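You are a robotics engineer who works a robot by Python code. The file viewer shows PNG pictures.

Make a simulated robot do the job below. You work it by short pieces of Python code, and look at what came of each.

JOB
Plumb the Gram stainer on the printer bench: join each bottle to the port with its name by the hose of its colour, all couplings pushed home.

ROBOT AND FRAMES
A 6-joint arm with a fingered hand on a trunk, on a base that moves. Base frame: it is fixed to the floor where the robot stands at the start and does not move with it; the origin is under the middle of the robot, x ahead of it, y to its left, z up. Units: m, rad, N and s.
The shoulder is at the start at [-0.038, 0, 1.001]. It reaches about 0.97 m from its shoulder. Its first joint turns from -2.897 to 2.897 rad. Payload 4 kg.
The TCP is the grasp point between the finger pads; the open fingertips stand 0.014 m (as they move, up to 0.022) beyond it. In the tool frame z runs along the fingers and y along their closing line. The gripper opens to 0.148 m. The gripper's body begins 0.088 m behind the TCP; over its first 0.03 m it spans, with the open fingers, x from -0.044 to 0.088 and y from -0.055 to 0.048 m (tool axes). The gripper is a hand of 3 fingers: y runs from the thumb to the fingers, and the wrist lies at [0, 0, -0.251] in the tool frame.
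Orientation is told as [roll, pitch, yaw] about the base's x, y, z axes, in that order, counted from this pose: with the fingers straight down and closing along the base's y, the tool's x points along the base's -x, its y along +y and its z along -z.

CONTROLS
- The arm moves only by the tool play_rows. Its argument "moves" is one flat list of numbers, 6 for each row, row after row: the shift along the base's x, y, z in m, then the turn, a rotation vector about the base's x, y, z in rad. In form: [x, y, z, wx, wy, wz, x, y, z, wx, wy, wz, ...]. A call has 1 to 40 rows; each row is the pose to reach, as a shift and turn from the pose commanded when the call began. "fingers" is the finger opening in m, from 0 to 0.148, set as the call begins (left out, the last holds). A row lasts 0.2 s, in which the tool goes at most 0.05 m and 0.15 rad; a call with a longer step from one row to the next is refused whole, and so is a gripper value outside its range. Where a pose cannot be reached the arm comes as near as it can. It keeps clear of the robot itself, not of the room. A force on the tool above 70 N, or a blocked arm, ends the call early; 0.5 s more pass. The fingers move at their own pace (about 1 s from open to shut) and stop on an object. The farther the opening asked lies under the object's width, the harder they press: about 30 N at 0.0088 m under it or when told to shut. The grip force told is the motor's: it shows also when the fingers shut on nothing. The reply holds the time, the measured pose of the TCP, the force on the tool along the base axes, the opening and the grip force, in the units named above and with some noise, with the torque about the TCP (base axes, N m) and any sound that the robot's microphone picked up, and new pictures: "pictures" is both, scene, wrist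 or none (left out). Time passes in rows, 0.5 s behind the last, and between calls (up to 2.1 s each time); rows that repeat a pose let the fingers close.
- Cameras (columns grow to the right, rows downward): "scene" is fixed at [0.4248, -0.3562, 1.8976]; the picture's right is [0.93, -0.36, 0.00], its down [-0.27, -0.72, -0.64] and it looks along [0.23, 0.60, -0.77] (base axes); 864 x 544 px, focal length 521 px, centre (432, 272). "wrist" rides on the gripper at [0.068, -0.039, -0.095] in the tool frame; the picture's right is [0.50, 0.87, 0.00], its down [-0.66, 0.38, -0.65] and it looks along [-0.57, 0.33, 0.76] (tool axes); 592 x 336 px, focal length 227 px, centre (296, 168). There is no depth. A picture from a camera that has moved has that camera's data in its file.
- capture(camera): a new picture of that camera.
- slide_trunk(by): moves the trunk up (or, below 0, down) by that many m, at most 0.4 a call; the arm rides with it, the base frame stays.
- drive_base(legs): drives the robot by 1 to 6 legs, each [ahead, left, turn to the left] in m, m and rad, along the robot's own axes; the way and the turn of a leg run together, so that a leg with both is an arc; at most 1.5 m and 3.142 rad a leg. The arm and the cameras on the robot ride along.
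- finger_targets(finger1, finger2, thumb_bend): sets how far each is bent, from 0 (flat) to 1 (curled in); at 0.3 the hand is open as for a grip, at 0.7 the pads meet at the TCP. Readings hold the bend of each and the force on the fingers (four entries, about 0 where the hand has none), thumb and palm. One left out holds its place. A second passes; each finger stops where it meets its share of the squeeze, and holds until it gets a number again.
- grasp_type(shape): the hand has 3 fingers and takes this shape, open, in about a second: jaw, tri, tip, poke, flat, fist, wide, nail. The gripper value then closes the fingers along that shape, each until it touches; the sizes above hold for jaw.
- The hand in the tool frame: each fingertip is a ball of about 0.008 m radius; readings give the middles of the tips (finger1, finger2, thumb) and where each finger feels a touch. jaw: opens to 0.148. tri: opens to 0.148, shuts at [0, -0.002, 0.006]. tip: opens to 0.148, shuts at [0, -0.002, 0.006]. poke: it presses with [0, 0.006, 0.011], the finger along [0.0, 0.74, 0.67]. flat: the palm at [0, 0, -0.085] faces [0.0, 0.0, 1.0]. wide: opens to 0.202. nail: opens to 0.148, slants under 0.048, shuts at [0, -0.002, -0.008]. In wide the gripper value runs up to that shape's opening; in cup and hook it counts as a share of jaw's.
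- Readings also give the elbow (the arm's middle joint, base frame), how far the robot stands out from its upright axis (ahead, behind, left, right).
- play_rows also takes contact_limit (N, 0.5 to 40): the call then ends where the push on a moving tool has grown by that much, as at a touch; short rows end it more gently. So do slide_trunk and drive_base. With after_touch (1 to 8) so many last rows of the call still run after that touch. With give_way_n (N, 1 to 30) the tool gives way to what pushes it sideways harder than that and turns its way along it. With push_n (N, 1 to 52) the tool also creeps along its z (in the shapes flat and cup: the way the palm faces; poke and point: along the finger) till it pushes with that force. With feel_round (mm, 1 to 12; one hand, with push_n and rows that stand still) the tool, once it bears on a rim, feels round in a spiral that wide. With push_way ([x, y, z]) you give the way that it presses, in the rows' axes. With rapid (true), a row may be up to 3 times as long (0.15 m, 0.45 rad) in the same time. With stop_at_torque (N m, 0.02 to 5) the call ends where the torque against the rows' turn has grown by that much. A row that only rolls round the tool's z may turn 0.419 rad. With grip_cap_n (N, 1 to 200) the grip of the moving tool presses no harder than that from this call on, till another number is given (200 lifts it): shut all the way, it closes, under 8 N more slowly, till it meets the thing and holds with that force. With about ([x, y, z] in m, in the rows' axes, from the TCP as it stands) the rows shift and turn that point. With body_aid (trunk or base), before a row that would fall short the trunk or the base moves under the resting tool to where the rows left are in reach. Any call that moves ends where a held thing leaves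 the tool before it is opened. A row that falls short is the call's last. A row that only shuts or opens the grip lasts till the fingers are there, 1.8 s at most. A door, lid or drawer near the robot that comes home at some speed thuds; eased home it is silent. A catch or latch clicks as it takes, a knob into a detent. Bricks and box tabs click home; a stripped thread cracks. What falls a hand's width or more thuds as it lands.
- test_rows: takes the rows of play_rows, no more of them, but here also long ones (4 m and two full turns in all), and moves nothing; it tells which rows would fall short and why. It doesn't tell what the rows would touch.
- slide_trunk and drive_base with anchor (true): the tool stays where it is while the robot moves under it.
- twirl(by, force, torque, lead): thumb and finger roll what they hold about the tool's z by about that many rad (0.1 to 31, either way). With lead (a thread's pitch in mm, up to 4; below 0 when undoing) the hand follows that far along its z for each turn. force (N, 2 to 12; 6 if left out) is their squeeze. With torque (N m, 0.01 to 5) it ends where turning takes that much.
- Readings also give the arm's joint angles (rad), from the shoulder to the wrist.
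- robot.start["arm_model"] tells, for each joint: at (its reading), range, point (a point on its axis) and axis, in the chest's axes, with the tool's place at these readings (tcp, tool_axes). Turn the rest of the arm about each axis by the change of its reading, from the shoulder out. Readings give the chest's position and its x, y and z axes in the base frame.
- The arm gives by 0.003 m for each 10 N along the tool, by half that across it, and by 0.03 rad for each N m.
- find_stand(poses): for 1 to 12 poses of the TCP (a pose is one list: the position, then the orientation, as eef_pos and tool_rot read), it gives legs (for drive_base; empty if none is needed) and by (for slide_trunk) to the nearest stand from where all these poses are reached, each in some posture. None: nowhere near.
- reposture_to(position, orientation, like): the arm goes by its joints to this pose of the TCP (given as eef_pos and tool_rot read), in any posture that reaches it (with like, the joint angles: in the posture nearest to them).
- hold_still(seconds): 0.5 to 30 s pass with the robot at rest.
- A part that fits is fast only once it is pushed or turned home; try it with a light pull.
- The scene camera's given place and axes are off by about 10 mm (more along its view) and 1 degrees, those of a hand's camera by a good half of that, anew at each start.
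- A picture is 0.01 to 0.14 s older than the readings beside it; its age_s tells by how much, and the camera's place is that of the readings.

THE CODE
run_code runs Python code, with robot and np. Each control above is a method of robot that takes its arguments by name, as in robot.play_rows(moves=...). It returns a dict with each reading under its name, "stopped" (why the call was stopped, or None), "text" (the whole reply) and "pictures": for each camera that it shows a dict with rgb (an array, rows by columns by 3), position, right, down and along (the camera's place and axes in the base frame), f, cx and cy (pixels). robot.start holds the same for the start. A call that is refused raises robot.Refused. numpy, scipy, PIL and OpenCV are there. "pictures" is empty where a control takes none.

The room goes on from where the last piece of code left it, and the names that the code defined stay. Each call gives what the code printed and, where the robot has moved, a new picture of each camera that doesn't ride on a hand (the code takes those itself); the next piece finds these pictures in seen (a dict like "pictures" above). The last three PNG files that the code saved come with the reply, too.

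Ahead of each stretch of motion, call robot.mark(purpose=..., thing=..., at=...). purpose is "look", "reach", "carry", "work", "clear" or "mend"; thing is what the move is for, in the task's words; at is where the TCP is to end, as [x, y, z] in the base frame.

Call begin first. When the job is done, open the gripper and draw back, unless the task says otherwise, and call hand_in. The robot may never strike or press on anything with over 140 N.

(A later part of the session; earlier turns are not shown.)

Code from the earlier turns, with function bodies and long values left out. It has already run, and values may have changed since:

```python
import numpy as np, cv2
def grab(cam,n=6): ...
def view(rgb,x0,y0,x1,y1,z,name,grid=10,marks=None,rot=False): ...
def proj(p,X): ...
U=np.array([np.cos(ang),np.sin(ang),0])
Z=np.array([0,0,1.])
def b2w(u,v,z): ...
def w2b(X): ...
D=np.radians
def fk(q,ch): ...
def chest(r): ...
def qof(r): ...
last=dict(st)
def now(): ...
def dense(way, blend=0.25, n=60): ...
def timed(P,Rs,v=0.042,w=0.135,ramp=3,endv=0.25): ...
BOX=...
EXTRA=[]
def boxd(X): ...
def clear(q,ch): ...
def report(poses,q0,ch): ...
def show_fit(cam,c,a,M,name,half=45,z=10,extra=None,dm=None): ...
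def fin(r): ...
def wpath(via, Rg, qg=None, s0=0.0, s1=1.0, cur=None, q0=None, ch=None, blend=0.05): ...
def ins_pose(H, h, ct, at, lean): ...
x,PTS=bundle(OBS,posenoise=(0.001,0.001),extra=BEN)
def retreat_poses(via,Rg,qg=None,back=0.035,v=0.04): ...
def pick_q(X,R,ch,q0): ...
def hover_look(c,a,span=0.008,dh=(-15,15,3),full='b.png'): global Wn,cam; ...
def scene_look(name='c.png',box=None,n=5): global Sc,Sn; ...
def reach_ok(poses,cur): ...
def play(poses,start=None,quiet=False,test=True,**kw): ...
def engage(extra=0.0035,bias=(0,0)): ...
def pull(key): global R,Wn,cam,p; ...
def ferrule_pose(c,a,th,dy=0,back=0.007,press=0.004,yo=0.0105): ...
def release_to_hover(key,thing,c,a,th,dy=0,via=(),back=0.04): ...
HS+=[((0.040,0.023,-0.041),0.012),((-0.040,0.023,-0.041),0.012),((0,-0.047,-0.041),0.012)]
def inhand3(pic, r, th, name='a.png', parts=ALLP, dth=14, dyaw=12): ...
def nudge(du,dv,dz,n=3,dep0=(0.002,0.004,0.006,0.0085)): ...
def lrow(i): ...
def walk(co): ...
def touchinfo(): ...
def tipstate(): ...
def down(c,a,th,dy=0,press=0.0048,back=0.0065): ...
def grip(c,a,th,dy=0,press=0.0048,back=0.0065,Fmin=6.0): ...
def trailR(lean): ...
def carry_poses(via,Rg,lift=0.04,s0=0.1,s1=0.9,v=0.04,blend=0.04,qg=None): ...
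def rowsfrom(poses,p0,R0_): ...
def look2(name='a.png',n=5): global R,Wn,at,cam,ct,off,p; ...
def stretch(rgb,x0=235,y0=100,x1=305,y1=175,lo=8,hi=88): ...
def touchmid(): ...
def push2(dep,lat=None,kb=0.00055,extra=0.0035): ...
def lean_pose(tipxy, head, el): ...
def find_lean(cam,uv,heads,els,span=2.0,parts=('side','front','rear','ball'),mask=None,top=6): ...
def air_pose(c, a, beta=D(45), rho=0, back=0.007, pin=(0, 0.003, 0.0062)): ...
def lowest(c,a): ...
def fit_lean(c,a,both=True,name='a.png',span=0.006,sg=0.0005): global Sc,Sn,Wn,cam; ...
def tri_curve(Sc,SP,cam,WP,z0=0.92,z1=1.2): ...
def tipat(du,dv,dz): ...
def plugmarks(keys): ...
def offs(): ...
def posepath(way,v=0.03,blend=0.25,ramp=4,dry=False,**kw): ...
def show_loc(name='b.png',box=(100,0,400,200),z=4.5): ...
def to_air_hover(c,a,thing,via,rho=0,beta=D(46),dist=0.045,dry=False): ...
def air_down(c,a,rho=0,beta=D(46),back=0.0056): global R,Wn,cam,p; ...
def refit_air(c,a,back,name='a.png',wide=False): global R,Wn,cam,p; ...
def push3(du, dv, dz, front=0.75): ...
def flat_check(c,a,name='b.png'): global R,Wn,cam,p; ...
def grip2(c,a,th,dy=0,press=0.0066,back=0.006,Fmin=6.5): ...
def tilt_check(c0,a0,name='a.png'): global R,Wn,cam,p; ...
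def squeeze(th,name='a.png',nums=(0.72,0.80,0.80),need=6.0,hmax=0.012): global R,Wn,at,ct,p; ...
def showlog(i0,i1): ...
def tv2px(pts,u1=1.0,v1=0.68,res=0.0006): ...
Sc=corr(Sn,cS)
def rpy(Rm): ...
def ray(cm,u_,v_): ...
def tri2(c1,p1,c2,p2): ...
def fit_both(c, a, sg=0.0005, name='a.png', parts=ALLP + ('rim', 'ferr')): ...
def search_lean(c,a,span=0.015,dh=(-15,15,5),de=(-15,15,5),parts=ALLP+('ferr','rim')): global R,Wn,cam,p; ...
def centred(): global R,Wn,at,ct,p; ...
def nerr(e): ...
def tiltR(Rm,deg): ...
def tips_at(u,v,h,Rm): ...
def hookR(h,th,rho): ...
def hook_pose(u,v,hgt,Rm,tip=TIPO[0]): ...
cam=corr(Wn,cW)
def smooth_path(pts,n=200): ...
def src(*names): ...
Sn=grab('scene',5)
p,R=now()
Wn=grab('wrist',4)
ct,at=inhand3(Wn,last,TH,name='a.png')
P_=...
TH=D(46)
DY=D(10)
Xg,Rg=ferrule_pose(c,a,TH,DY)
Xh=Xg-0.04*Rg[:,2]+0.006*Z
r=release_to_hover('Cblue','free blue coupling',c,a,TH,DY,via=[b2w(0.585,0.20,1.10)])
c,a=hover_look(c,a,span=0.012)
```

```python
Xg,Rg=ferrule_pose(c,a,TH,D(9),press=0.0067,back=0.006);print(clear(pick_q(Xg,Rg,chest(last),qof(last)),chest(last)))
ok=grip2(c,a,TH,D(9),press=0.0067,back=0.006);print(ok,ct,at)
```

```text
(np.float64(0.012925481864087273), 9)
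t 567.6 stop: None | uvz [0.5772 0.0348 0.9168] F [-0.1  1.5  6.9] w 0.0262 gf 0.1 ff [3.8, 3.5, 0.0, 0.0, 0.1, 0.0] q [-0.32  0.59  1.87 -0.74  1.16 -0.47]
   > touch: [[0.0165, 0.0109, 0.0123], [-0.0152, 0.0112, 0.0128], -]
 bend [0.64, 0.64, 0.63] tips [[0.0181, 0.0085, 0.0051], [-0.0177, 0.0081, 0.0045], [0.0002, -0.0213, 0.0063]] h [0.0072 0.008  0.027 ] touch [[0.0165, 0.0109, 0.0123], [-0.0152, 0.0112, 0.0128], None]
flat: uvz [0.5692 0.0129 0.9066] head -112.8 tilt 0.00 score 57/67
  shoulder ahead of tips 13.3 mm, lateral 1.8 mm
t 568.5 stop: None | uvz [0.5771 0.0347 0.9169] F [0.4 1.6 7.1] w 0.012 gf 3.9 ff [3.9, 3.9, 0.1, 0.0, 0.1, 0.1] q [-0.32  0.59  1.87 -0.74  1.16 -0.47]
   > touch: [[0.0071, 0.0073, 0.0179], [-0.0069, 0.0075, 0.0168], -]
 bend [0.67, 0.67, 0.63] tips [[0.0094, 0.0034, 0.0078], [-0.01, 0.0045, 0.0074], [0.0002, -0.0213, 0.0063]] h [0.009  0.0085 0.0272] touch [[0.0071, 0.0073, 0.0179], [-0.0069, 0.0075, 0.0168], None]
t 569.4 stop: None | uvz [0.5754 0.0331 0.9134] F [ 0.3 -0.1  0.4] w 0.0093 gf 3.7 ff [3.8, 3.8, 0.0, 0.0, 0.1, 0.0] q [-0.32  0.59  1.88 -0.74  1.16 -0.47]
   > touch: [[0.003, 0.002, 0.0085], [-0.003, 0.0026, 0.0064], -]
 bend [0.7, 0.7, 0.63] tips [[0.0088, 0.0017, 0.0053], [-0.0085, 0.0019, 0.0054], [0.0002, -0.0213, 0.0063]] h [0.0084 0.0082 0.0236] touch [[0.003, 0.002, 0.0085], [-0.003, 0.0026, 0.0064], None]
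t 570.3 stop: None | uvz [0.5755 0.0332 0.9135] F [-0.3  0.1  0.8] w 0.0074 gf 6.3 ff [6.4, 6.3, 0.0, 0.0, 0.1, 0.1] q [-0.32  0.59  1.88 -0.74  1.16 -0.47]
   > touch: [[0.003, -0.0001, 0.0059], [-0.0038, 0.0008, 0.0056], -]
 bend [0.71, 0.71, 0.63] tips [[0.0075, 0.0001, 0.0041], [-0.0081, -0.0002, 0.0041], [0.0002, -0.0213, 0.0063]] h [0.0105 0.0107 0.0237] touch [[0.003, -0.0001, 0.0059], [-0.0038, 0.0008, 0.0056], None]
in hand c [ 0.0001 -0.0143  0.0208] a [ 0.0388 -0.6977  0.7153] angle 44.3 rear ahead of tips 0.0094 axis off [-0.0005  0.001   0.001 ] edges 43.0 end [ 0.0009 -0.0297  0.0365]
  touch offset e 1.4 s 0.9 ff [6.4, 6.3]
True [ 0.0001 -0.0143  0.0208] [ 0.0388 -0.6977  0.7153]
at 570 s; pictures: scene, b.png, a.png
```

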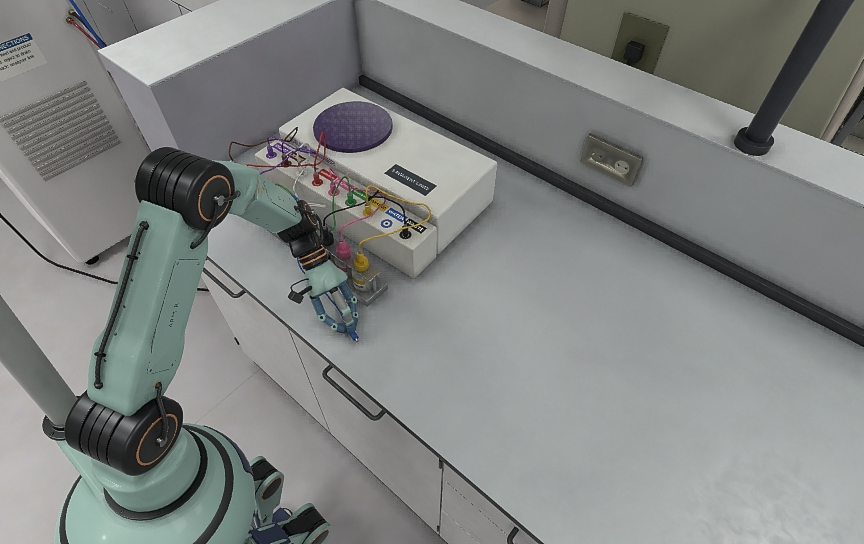

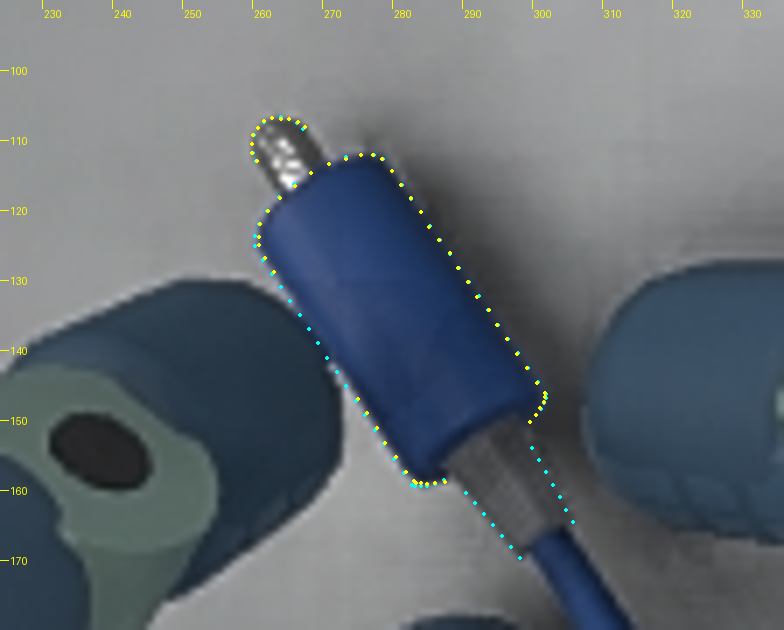

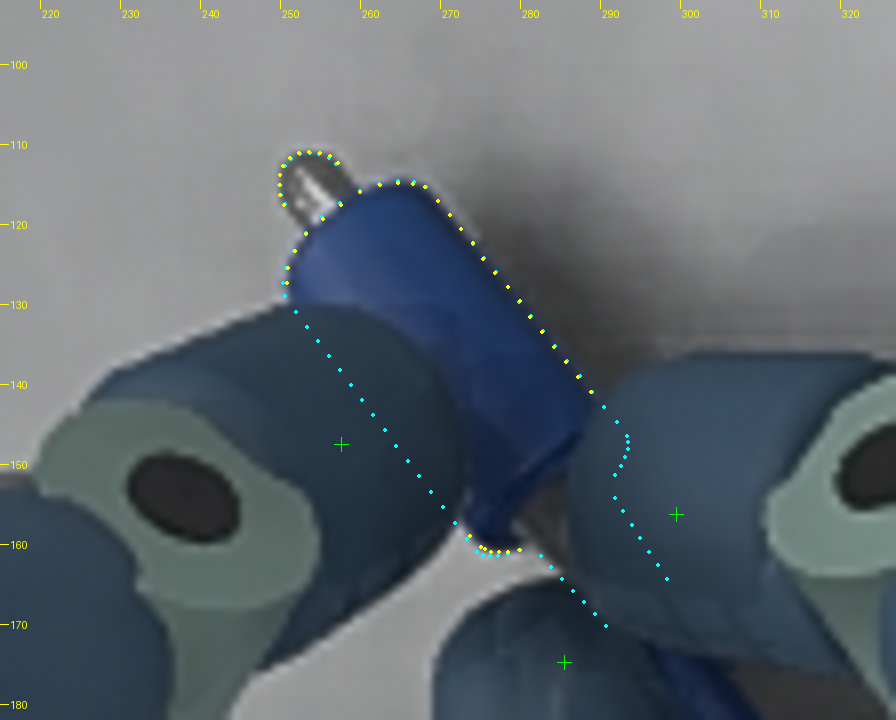

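```python
H=PTS['Pblue'];capT=PTS['Cblue']+0.036*Z
for lean in (164,168,172):
    Xi,Ri=ins_pose(H,0.018,ct,at,D(lean));q=pick_q(Xi,Ri,chest(last),qof(last));print(lean,q.round(2),clear(q,chest(last)))
Xi,Ri=ins_pose(H,0.018,ct,at,D(167))
via=[b2w(0.58,0.05,1.10),b2w(0.615,0.07,1.245),b2w(0.72,0.095,1.27),Xi+0.115*Z-0.004*U,Xi+0.04*Z,Xi]
poses,cur=carry_poses(via,Ri,lift=0.04,s0=0.12,s1=0.68,v=0.032,blend=0.05)
ok,Q=report(poses,qof(last),chest(last));print(ok,reach_ok(poses,cur))
for k in range(0,len(poses)): print(w2b(poses[k][0]).round(3),'d %.3f'%np.linalg.norm(poses[k][0]-capT),w2b(poses[k][1]@at).round(2),Q[k].round(2),round(clear(Q[k],chest(last))[0],3))
```

```text
164 [-0.24  0.28  1.84 -1.15  0.42  1.43] (np.float64(0.04211523990457275), 10)
168 [-0.22  0.26  1.86 -1.14  0.35  1.36] (np.float64(0.042248222643110914), 10)
172 [-0.19  0.25  1.88 -1.11  0.28  1.26] (np.float64(0.04301197267248773), 10)
rows 30 err 0.0000 margin [2.47 1.15 0.4  1.72 0.79 1.63] min|j6| 0.37 maxstep 0.14 clear 0.020 (part 2,row 0) qend [-0.22  0.27  1.85 -1.14  0.37  1.38]
True True
[0.575 0.033 0.921] d 0.317 [-0.28 -0.96 -0.03] [-0.32  0.58  1.88 -0.73  1.17 -0.48] 0.02
[0.575 0.033 0.937] d 0.312 [-0.28 -0.96 -0.03] [-0.32  0.55  1.88 -0.72  1.19 -0.5 ] 0.02
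[0.576 0.034 0.96 ] d 0.304 [-0.27 -0.96 -0.04] [-0.33  0.5   1.88 -0.71  1.22 -0.53] 0.024
[0.577 0.037 0.991] d 0.294 [-0.26 -0.96 -0.08] [-0.34  0.41  1.91 -0.71  1.22 -0.53] 0.025
[0.578 0.041 1.021] d 0.287 [-0.25 -0.96 -0.11] [-0.35  0.32  1.93 -0.71  1.22 -0.53] 0.038
[0.579 0.044 1.048] d 0.284 [-0.25 -0.95 -0.17] [-0.36  0.23  1.97 -0.73  1.19 -0.46] 0.051
[0.58  0.047 1.069] d 0.283 [-0.26 -0.94 -0.24] [-0.37  0.15  2.   -0.75  1.15 -0.37] 0.071
[0.582 0.049 1.088] d 0.283 [-0.26 -0.92 -0.31] [-0.38  0.08  2.03 -0.77  1.11 -0.28] 0.092
[0.584 0.051 1.106] d 0.283 [-0.25 -0.89 -0.38] [-0.38  0.01  2.06 -0.79  1.07 -0.19] 0.113
[0.587 0.053 1.122] d 0.285 [-0.24 -0.86 -0.45] [-0.39 -0.05  2.08 -0.81  1.02 -0.09] 0.133
[0.59  0.055 1.138] d 0.287 [-0.23 -0.82 -0.53] [-0.39 -0.1   2.11 -0.84  0.98  0.01] 0.142
[0.593 0.057 1.153] d 0.290 [-0.2  -0.77 -0.6 ] [-0.39 -0.15  2.12 -0.86  0.93  0.11] 0.15
[0.597 0.059 1.169] d 0.294 [-0.17 -0.72 -0.67] [-0.38 -0.2   2.14 -0.88  0.89  0.21] 0.16
[0.601 0.062 1.183] d 0.298 [-0.13 -0.66 -0.74] [-0.38 -0.24  2.15 -0.91  0.84  0.32] 0.171
[0.606 0.064 1.198] d 0.302 [-0.09 -0.6  -0.8 ] [-0.37 -0.27  2.16 -0.93  0.79  0.43] 0.182
[0.612 0.066 1.212] d 0.306 [-0.04 -0.52 -0.85] [-0.36 -0.3   2.17 -0.96  0.74  0.54] 0.195
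[0.62  0.069 1.225] d 0.310 [ 0.01 -0.44 -0.9 ] [-0.35 -0.32  2.17 -0.98  0.69  0.66] 0.207
[0.631 0.073 1.237] d 0.313 [ 0.06 -0.36 -0.93] [-0.33 -0.32  2.16 -1.01  0.63  0.79] 0.206
[0.645 0.077 1.247] d 0.314 [ 0.12 -0.26 -0.96] [-0.31 -0.31  2.14 -1.04  0.57  0.92] 0.204
[0.664 0.082 1.254] d 0.314 [ 0.17 -0.17 -0.97] [-0.29 -0.28  2.11 -1.07  0.51  1.05] 0.201
[0.689 0.087 1.258] d 0.312 [ 0.21 -0.06 -0.98] [-0.27 -0.23  2.07 -1.1   0.45  1.2 ] 0.195
[0.718 0.094 1.253] d 0.305 [ 0.24  0.04 -0.97] [-0.24 -0.16  2.01 -1.14  0.39  1.34] 0.185
[0.743 0.1   1.237] d 0.294 [ 0.23  0.06 -0.97] [-0.24 -0.08  1.96 -1.14  0.37  1.38] 0.17
[0.763 0.104 1.213] d 0.281 [ 0.2   0.05 -0.98] [-0.23  0.    1.91 -1.14  0.37  1.38] 0.149
[0.777 0.106 1.186] d 0.267 [ 0.16  0.04 -0.99] [-0.23  0.07  1.88 -1.14  0.37  1.38] 0.125
[0.784 0.107 1.156] d 0.254 [ 0.12  0.03 -0.99] [-0.23  0.13  1.87 -1.14  0.37  1.38] 0.101
[0.788 0.108 1.125] d 0.242 [ 0.07  0.02 -1.  ] [-0.23  0.19  1.86 -1.14  0.37  1.38] 0.076
[0.789 0.108 1.102] d 0.235 [ 0.03  0.01 -1.  ] [-0.22  0.23  1.86 -1.14  0.37  1.38] 0.058
[0.789 0.108 1.086] d 0.231 [ 0.01  0.   -1.  ] [-0.22  0.25  1.85 -1.14  0.37  1.38] 0.047
[0.789 0.108 1.079] d 0.230 [-0.  0. -1.] [-0.22  0.27  1.85 -1.14  0.37  1.38] 0.042
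at 570 s; pictures: scene
```

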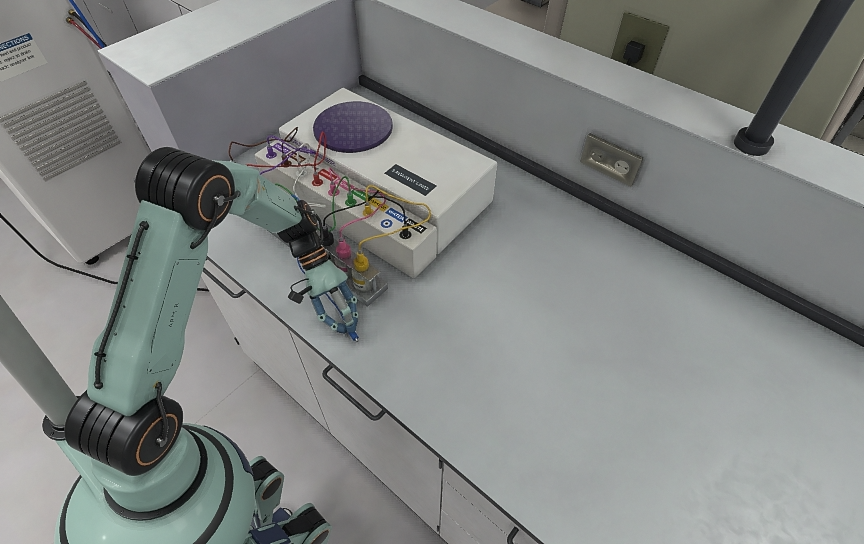

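```python
robot.mark(purpose='carry',thing='blue coupling to the WATER port',at=Xi.tolist())
r=play(poses,start=cur);fin(r);offs()
look2();view(Wn['rgb'],0,0,592,336,1.6,'b.png',grid=40)
scene_look(None);view(Sn['rgb'],240,130,450,330,4.5,'c.png',grid=20)
```

```text
t 576.7 stop: None | uvz [0.7883 0.1081 1.0792] F [-0.8 -0.2 -0.2] w 0.0073 gf 6.9 ff [6.6, 6.6, 0.1, 0.1, 0.0, 0.0] q [-0.23  0.26  1.85 -1.15  0.38  1.38]
   > touch: [[0.0028, 0.0011, 0.0058], [-0.0032, 0.0019, 0.0053], -]
 bend [0.71, 0.71, 0.63] tips [[0.0075, 0.0001, 0.0041], [-0.0081, -0.0002, 0.0041], [0.0002, -0.0213, 0.0063]] h [0.176  0.1765 0.1598] touch [[0.0028, 0.0011, 0.0058], [-0.0032, 0.0019, 0.0053], None]
  touch offset e 2.1 s -0.1 ff [6.6, 6.6]
locate: shift [ 0.6 -0.1  0.1] rot [ 0.1 -0.  -0. ] edges 39 med err 0.11
in hand c [-0.0009 -0.0142  0.0211] a [ 0.0111 -0.7102  0.7039] angle 45.3 rear ahead of tips 0.0095 pivot moved [-0.4  0.4  0.5] score 35.0
end-H [-0.18 -1.83 18.54] axis [-0.02  -0.03  -0.999]
at 577 s; pictures: scene, a.png, b.png, c.png
```

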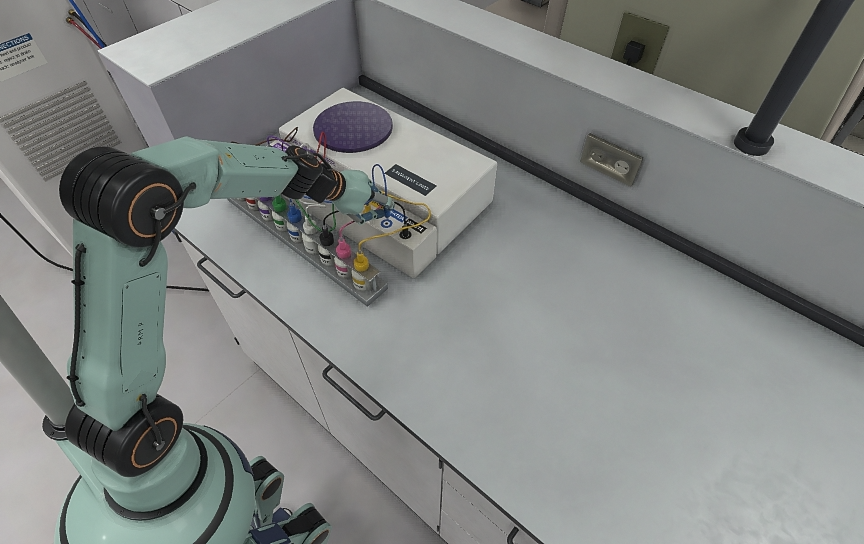

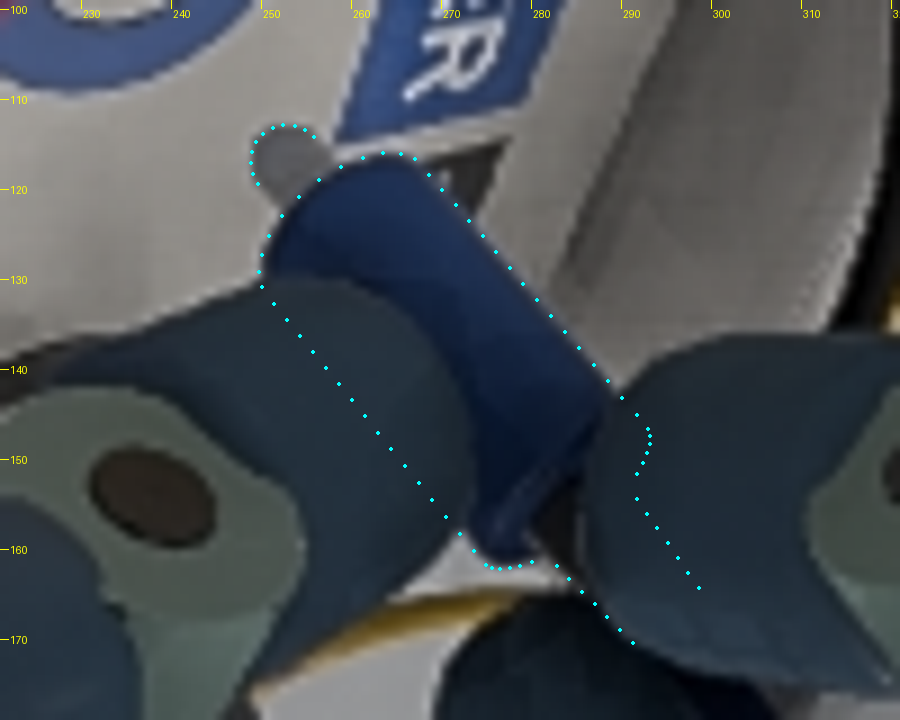

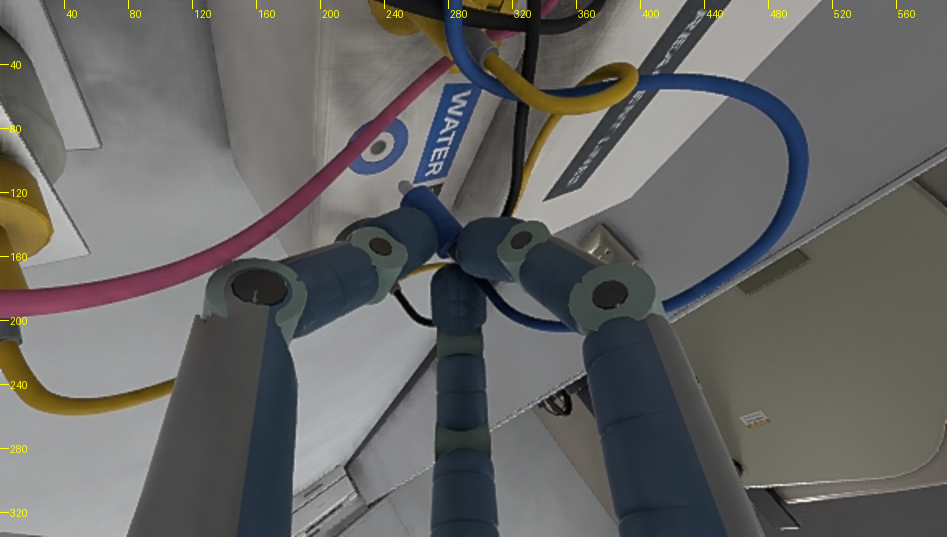

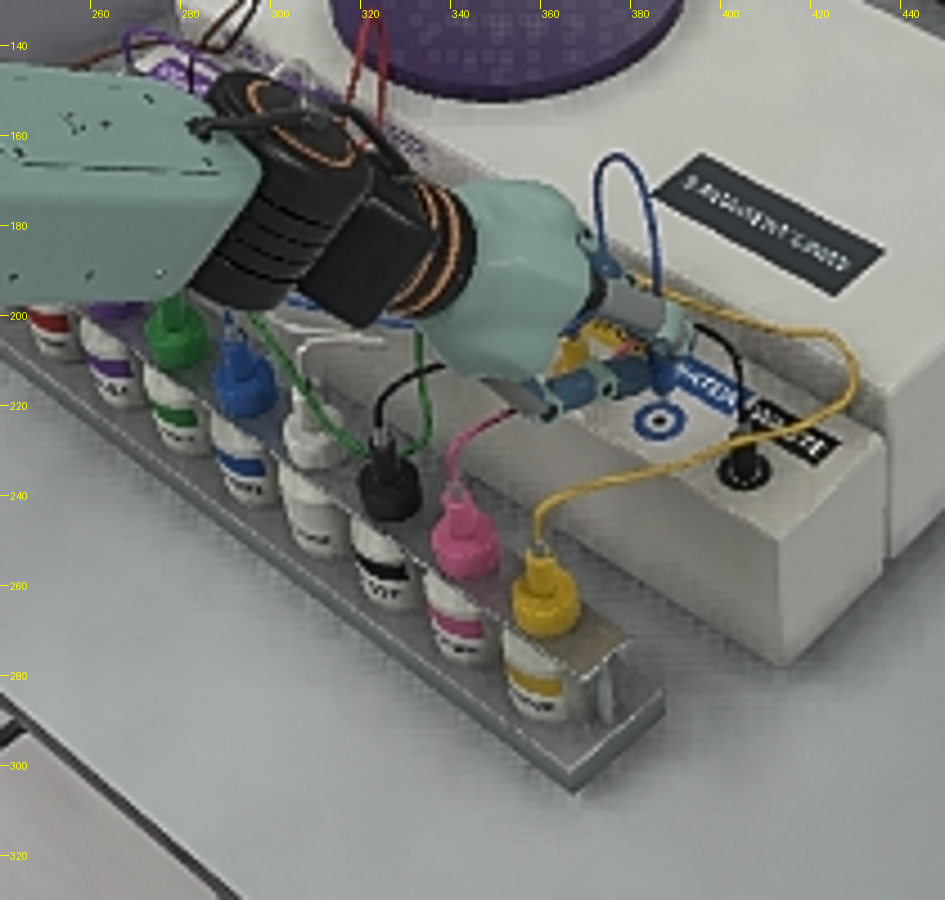

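```python
print(proj(cam,H[None]))
g=dict(cam);g['rgb']=Wn['rgb'];show_fit(g,p+R@ct,R@at,None,'a.png',half=62,z=7,extra=[H])
```

```text
[[236.3253  92.2782]]
at 577 s; pictures: a.png
```

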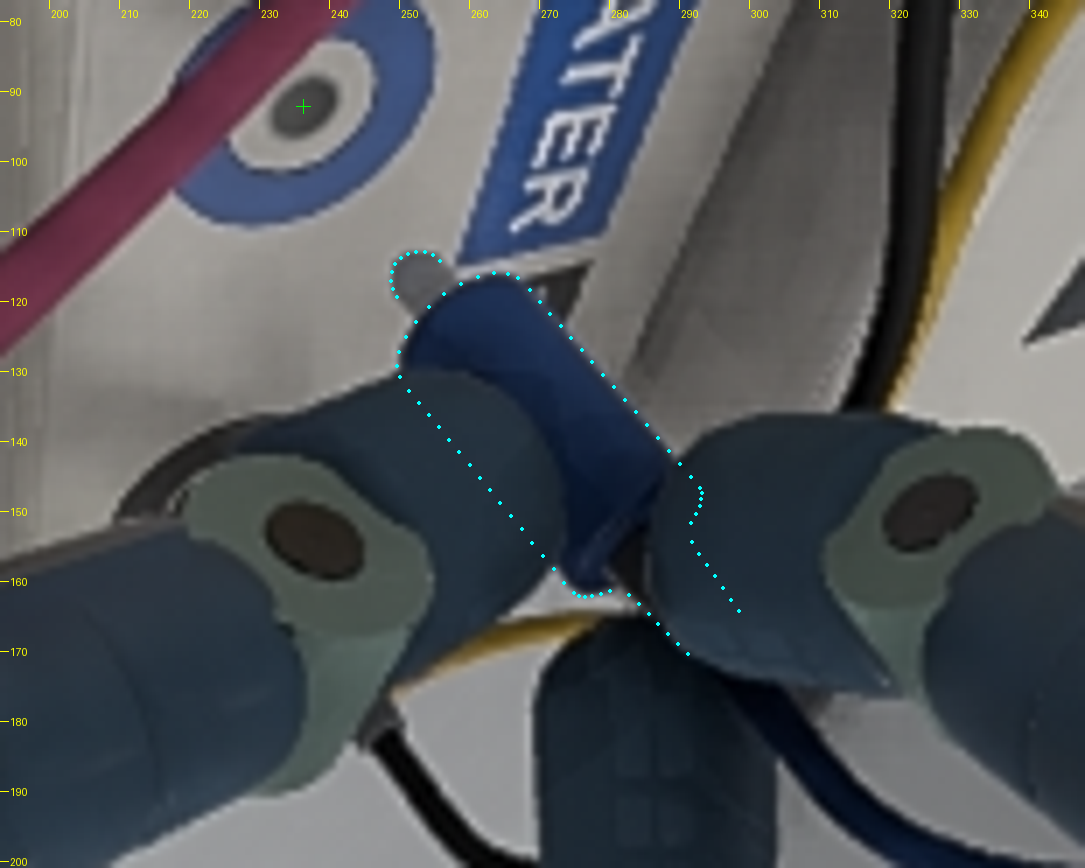

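```python
robot.mark(purpose='work',thing='blue coupling into the WATER port',at=(p-0.034*Z).tolist())
c,a=engage();touchinfo();offs()
```

```text
t 578.2 stop: None | uvz [0.7871 0.1088 1.0592] F [0.5 0.4 4.9] w 0.0087 gf 7.6 ff [7.5, 7.5, 0.1, 0.0, 0.0, 0.0] q [-0.22  0.29  1.89 -1.35  0.32  1.61]
   > touch: [[0.0031, 0.0014, 0.006], [-0.0032, 0.0032, 0.0056], -]
 bend [0.71, 0.7, 0.63] tips [[0.0079, 0.001, 0.004], [-0.0079, 0.0027, 0.0038], [0.0002, -0.0213, 0.0063]] h [0.157  0.1585 0.1397] touch [[0.0031, 0.0014, 0.006], [-0.0032, 0.0032, 0.0056], None]
locate: shift [ 0.9 -0.3 -2.4] rot [ 0.3  0.1 -0. ] edges 47 med err 0.14
in socket: end-H [ 0.03 -0.23 -2.25] axis [ 0.004 -0.036 -0.999] by tips [ 0.019 -0.035 -0.999] tips height 0.0415 score 26.6
  tips [-0.8  1.5 41.5] touch [ 0.8  1.1 40.5] F [0.5 0.4 4.9] torque about hole [ 0.023 -0.007 -0.013]
  touch offset e 1.7 s 1.0 ff [7.5, 7.5]
at 578 s; pictures: scene, a.png
```

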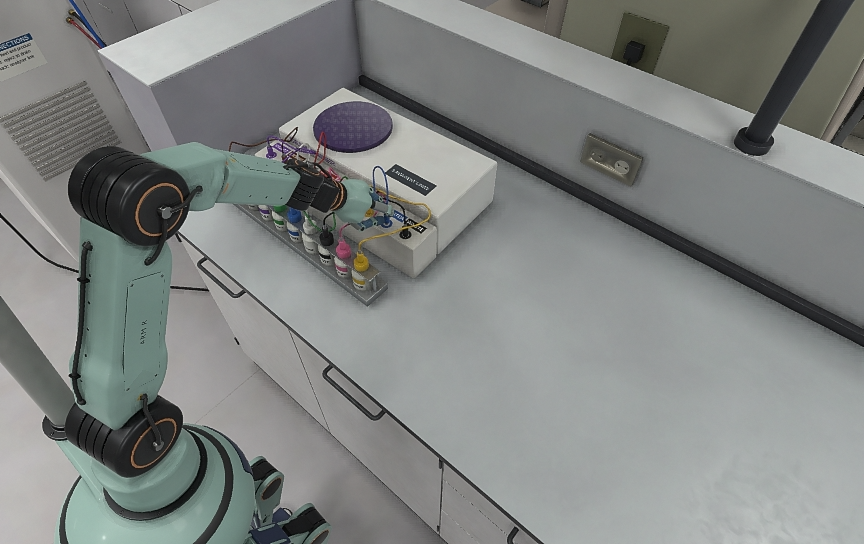

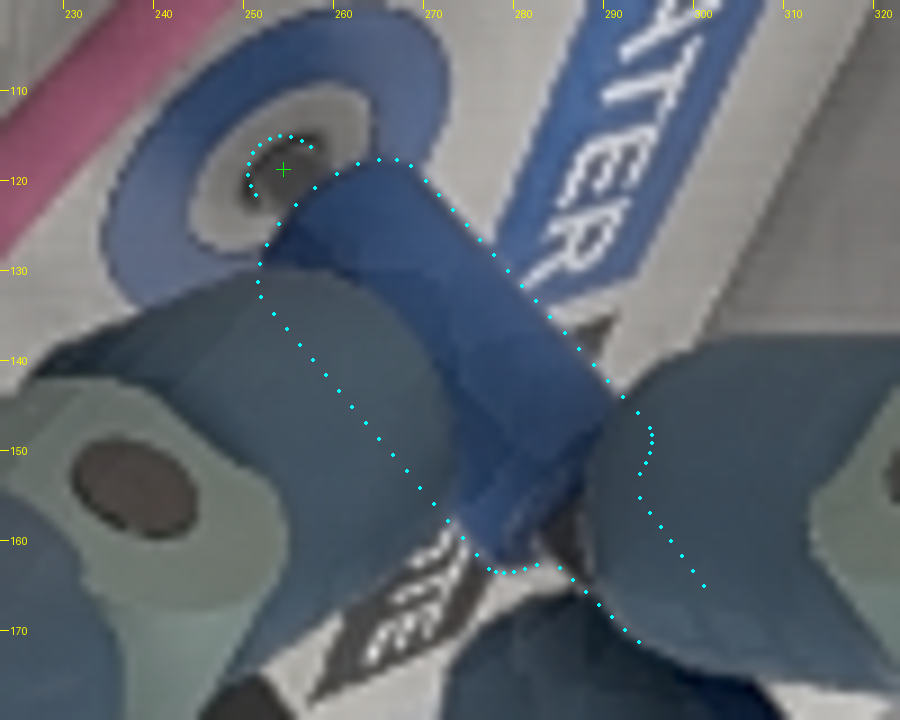

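```python
s,c,a=push3(-4.3,0.7,-17.2,front=0.8);print(s)
```

```text
t 579.7 stop: None | uvz [0.7824 0.1108 1.0461] F [-1.2  1.6 15. ] w 0.0124 gf 10.8 ff [11.9, 9.6, 0.1, 0.0, 0.0, 0.0] q [-0.22  0.3   1.93 -1.51  0.32  1.78]
   > touch: [[0.004, 0.0057, 0.008], [-0.0041, 0.006, 0.0067], -]
   > heard: snap
 bend [0.7, 0.7, 0.63] tips [[0.0083, 0.0063, 0.0052], [-0.0078, 0.0055, 0.0056], [0.0002, -0.0213, 0.0063]] h [0.1469 0.1462 0.1264] touch [[0.004, 0.0057, 0.008], [-0.0041, 0.006, 0.0067], None]
locate: shift [ 0.1 -1.  -1. ] rot [ 1.   0.2 -1.5] edges 60 med err 0.18
in socket: end-H [ 0.29 -0.86 -9.25] axis [ 0.06  -0.072 -0.996] by tips [ 0.073 -0.068 -0.995] tips height 0.0318 score 20.8
  tips [-2.5  2.3 31.8] touch [-1.2  1.7 30.4] F [-1.2  1.6 15. ] torque about hole [-0.005 -0.024  0.037]
True
at 580 s; pictures: scene, a.png
```

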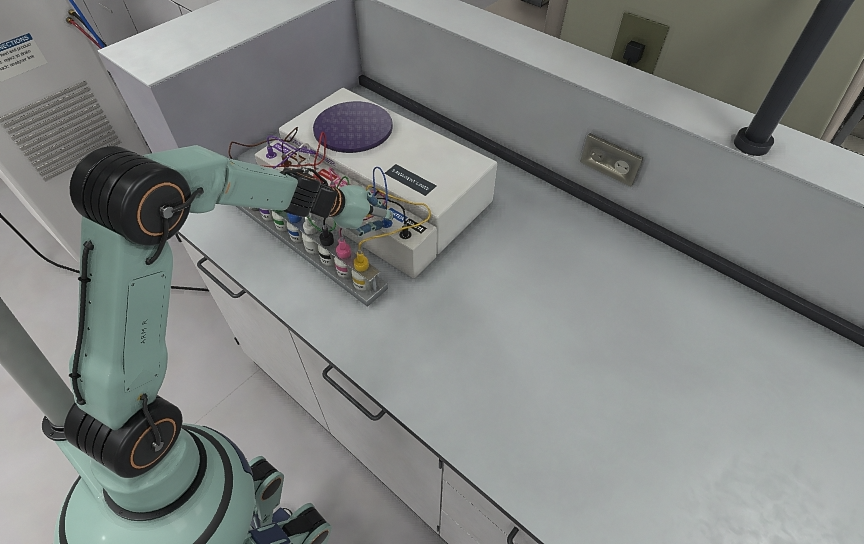

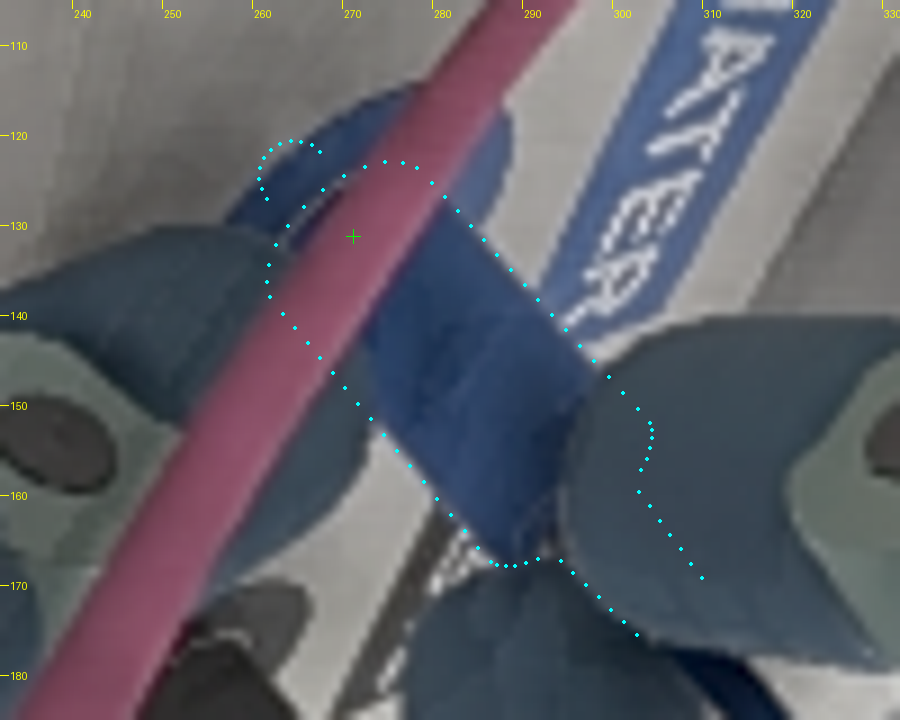

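```python
pull('Pblue')
Wn=grab('wrist',3);view(Wn['rgb'],0,0,592,336,1.6,'b.png',grid=40)
```

```text
t 581.0 stop: None | uvz [0.7873 0.1088 1.0516] F [-0.4  0.8 -4.8] w 0.0068 gf 5.9 ff [6.1, 5.7, 0.1, 0.0, 0.0, 0.0] q [-0.22  0.29  1.9  -1.39  0.32  1.65]
   > touch: [[0.0032, 0.0012, 0.0061], [-0.0025, 0.0005, 0.0057], -]
 bend [0.71, 0.71, 0.63] tips [[0.0082, -0.0006, 0.003], [-0.0075, -0.0008, 0.0047], [0.0002, -0.0213, 0.0063]] h [0.1489 0.1477 0.132 ] touch [[0.0032, 0.0012, 0.0061], [-0.0025, 0.0005, 0.0057], None]
locate: shift [-0.4 -0.6 -0.4] rot [-0.2  0.2 -0.5] edges 29 med err 0.15
at 581 s; pictures: scene, a.png, b.png
```

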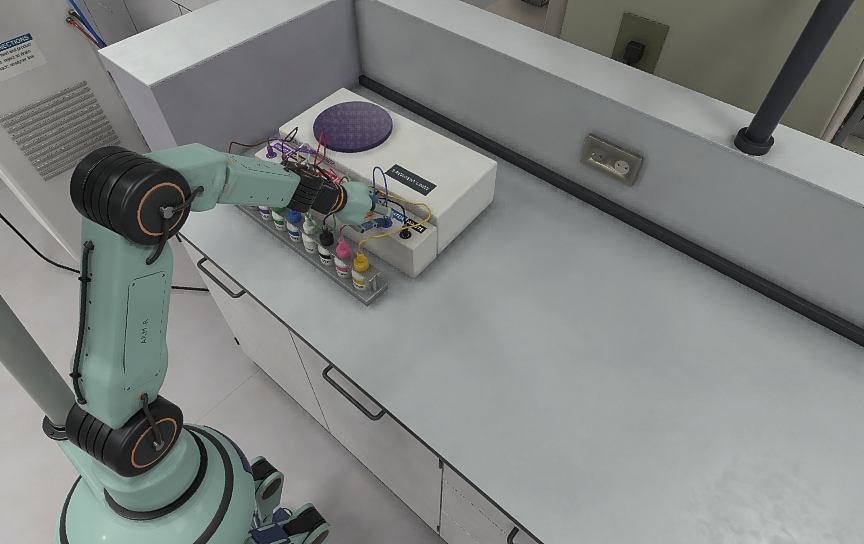

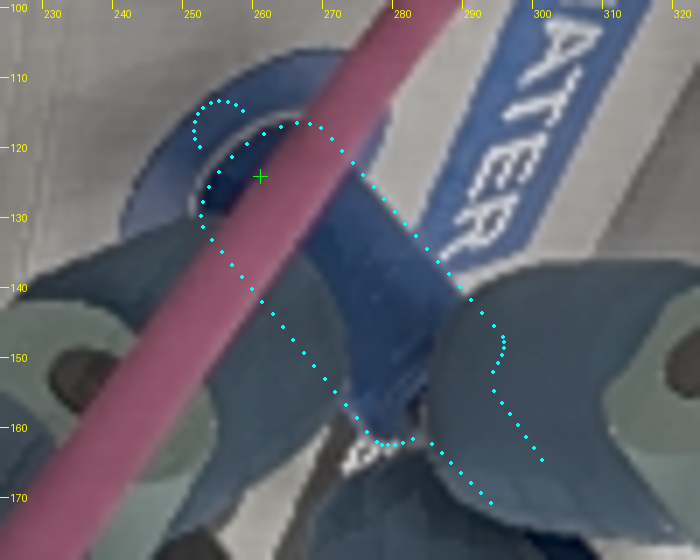

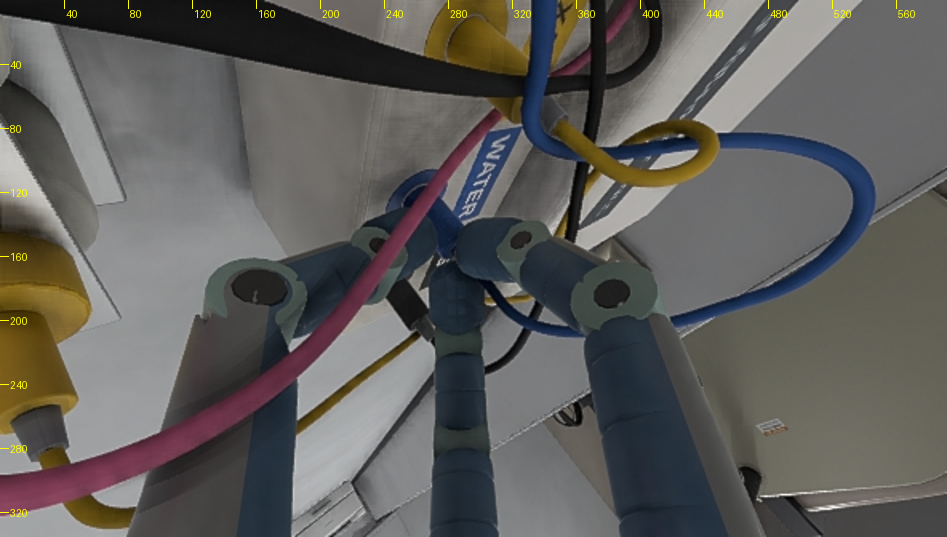

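```python
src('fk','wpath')
keysC=[k for k in PTS if k[0] in 'CP'];PP=np.array([PTS[k]+0.012*Z for k in keysC]);cp=Sc['position']
def occl(q,ch):
    p_,R_,pts,_=fk(q,ch)
    S=[(p_+R_@np.array(a_),r_+0.02) for a_,r_ in HS]+[(p_,0.09)]+[(pts[2]+s*(pts[4]-pts[2]),0.075) for s in np.linspace(0,1,7)]+[(pts[1]+s*(pts[2]-pts[1]),0.08) for s in np.linspace(0,1,7)]
    d=PP-cp;d/=np.linalg.norm(d,axis=1)[:,None]
    return min((np.linalg.norm(np.cross(d,x-cp),axis=1)-r_).min() for x,r_ in S)
ch=chest(last)
for uvz in ((0.62,-0.05,1.22),(0.62,-0.12,1.22),(0.62,-0.2,1.22),(0.62,-0.28,1.22),(0.58,-0.15,1.15),(0.58,-0.2,1.15),(0.6,-0.25,1.15),(0.55,-0.05,1.12)):
    for lean in (167,150):
        Rg=ins_pose(H,0,ct,at,D(lean))[1];q=pick_q(b2w(*uvz),Rg,ch,qof(last))
        print(uvz,lean,None if q is None else (q.round(2),round(occl(q,ch),3),np.round(clear(q,ch),3)))
```

```text
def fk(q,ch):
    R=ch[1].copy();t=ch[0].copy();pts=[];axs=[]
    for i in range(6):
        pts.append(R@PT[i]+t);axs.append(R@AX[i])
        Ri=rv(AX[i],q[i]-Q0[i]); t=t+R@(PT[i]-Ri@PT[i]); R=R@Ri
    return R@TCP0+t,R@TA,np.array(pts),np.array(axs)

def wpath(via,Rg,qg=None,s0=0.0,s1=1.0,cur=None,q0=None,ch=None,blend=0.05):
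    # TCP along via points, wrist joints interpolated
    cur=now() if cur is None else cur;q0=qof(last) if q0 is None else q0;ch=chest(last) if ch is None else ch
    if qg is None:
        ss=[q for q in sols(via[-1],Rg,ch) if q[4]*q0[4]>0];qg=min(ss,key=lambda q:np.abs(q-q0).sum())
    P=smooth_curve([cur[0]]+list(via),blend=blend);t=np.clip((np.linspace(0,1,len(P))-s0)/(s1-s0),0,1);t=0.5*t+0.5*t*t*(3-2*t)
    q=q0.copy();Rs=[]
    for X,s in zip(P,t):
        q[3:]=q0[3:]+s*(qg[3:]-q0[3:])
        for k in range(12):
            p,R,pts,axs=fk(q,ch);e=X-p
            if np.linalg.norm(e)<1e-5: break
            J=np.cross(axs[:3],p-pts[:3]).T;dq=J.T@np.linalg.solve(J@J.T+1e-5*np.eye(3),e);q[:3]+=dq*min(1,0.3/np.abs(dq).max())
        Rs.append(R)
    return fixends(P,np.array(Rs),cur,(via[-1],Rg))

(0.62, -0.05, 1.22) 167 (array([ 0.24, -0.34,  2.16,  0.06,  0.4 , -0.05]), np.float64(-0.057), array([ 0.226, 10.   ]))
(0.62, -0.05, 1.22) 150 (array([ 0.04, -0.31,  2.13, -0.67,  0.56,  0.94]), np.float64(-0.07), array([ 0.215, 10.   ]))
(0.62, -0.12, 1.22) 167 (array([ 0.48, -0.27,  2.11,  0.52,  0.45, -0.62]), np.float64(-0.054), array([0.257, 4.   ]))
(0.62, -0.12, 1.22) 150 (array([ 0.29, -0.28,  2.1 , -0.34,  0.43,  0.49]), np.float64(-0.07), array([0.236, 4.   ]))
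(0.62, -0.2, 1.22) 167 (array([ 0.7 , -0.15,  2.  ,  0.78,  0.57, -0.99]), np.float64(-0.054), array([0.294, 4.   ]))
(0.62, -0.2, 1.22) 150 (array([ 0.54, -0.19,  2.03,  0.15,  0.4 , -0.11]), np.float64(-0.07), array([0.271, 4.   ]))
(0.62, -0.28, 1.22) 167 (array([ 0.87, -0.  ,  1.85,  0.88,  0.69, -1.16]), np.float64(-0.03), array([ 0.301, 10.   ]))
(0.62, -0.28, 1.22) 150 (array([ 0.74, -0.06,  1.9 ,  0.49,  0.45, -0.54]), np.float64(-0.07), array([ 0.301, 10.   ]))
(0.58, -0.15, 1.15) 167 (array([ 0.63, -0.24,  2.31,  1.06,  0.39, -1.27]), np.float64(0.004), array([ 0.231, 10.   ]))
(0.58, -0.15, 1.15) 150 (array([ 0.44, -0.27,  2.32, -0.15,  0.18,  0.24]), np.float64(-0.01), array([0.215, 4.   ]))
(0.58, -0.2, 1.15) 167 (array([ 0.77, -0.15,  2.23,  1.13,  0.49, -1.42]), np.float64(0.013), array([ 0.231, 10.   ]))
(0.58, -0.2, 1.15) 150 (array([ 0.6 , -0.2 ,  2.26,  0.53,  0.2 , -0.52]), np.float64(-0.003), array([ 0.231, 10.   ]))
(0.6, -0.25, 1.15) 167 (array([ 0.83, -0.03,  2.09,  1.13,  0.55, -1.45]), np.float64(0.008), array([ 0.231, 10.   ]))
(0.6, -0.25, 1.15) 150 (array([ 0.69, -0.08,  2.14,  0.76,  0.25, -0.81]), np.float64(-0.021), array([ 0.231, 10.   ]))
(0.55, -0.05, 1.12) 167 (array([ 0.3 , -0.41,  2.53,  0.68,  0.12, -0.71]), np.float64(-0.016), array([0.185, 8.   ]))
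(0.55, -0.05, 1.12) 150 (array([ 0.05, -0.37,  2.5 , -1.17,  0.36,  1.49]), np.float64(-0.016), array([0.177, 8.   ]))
at 581 s; pictures: none, as the robot has not moved
```

```python
cur=now();p0,R0=cur
Xend=b2w(0.58,-0.17,1.17)
way=[cur,(p0+b2w(-0.014,0.001,0.007),R0),(p0+b2w(-0.030,-0.002,0.045),R0),(p0+b2w(-0.05,-0.006,0.10),R0),(p0+b2w(-0.09,-0.02,0.155),R0)]
poses=[(p0+b2w(-0.002,0,0),R0)]+timed(*dense(way,blend=0.08),v=0.03,ramp=4)
ok,Q=report(poses[3:],qof(last),chest(last));assert ok
robot.mark(purpose='clear',thing='blue coupling in the WATER port',at=Xend.tolist())
r=play(poses,start=cur,fingers=0.026);fin(r)
Wn=grab('wrist',5);W_a=Wn;view(Wn['rgb'],0,0,592,336,1.8,'b.png',grid=40)
scene_look(None);view(Sn['rgb'],220,110,450,330,4.5,'c.png',grid=20)
```

```text
rows 8 err 0.0000 margin [2.63 1.34 0.59 1.59 1.5  1.47] min|j6| 0.34 maxstep 0.15 clear 0.030 (part 10,row 0) qend [-0.22 -0.12  1.98 -0.7   0.51  0.91]
t 583.6 stop: None | uvz [0.6952 0.0869 1.2074] F [ 0.1 -0.4 -0.8] w 0.0264 gf 0.0 ff [0.0, 0.1, 0.0, 0.0, 0.0, 0.0] q [-0.23 -0.13  1.98 -0.71  0.52  0.92]
 bend [0.63, 0.63, 0.63] tips [[0.0196, 0.0116, 0.0061], [-0.0188, 0.0114, 0.0067], [0.0002, -0.0213, 0.0063]] h [0.3111 0.3109 0.2878] touch None
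at 584 s; pictures: scene, b.png, c.png
```

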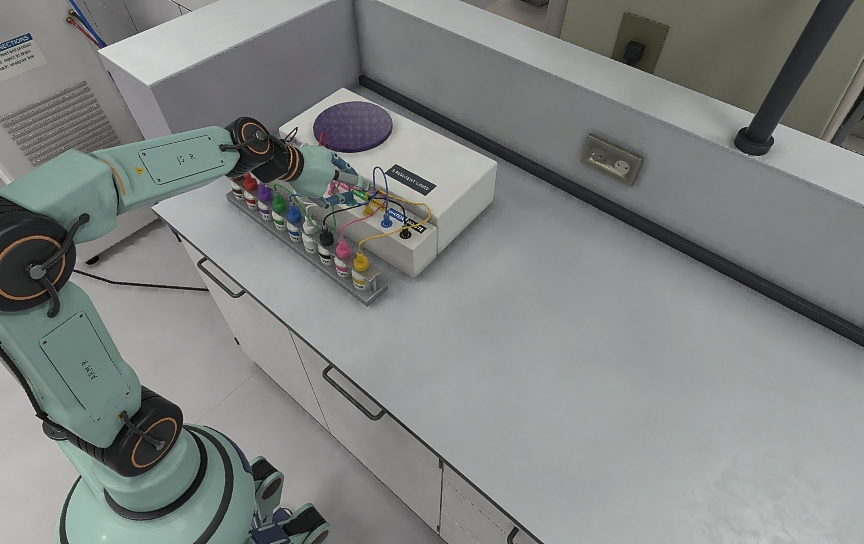

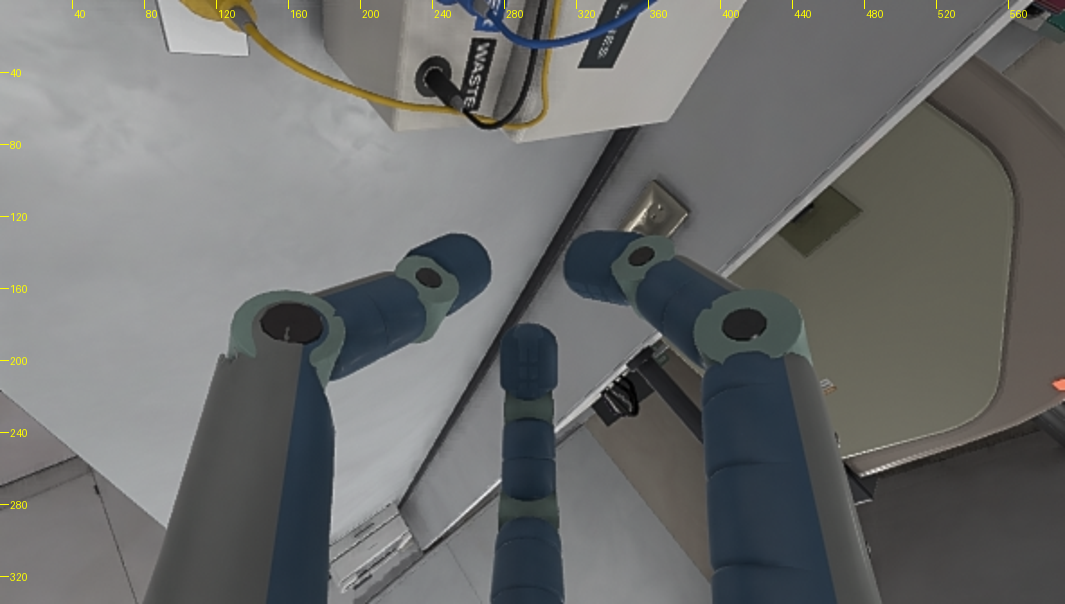

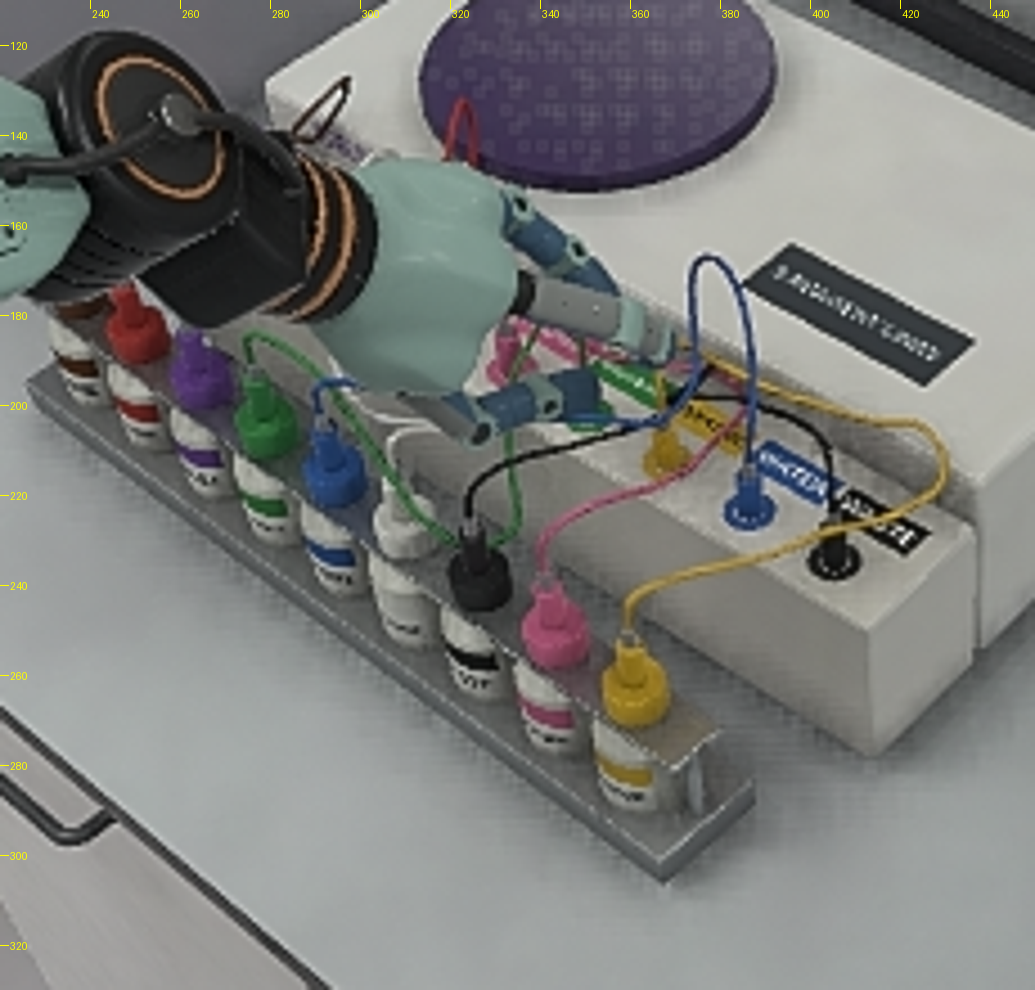

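```python
Xend=b2w(0.58,-0.17,1.17);Rg=ins_pose(H,0,ct,at,D(167))[1]
cur=now();P,Rs=wpath([b2w(0.635,-0.02,1.215),Xend],Rg,s0=0,s1=1,cur=cur,blend=0.12)
poses=timed(P,Rs,ramp=3);ok,Q=report(poses,qof(last),chest(last));assert ok
robot.mark(purpose='clear',thing='Gram stainer',at=Xend.tolist())
r=play(poses,start=cur,fingers=0.148);fin(r)
scene_look(None,n=12);view(Sn['rgb'],215,115,445,315,5,'c.png',grid=20)
Wn=grab('wrist',5);view(Wn['rgb'],0,0,592,336,1.6,'b.png',grid=40)
```

```text
rows 10 err 0.0000 margin [2.17 1.19 0.33 1.88 1.5  1.79] min|j6| 0.47 maxstep 0.34 clear 0.159 (part 10,row 0) qend [ 0.69 -0.24  2.24  0.98  0.47 -1.22]
t 586.0 stop: None | uvz [ 0.5811 -0.1679  1.1712] F [-0.3 -0.4  0.1] w 0.1473 gf 0.0 ff [0.0, 0.0, 0.0, 0.0, 0.0, 0.1] q [ 0.68 -0.24  2.24  0.97  0.46 -1.19]
 bend [0.3, 0.29, 0.3] tips [[0.0721, 0.0419, 0.0056], [-0.0722, 0.0409, 0.0061], [-0.0001, -0.082, 0.0059]] h [0.2963 0.2967 0.2087] touch None
at 586 s; pictures: scene, c.png, b.png
```

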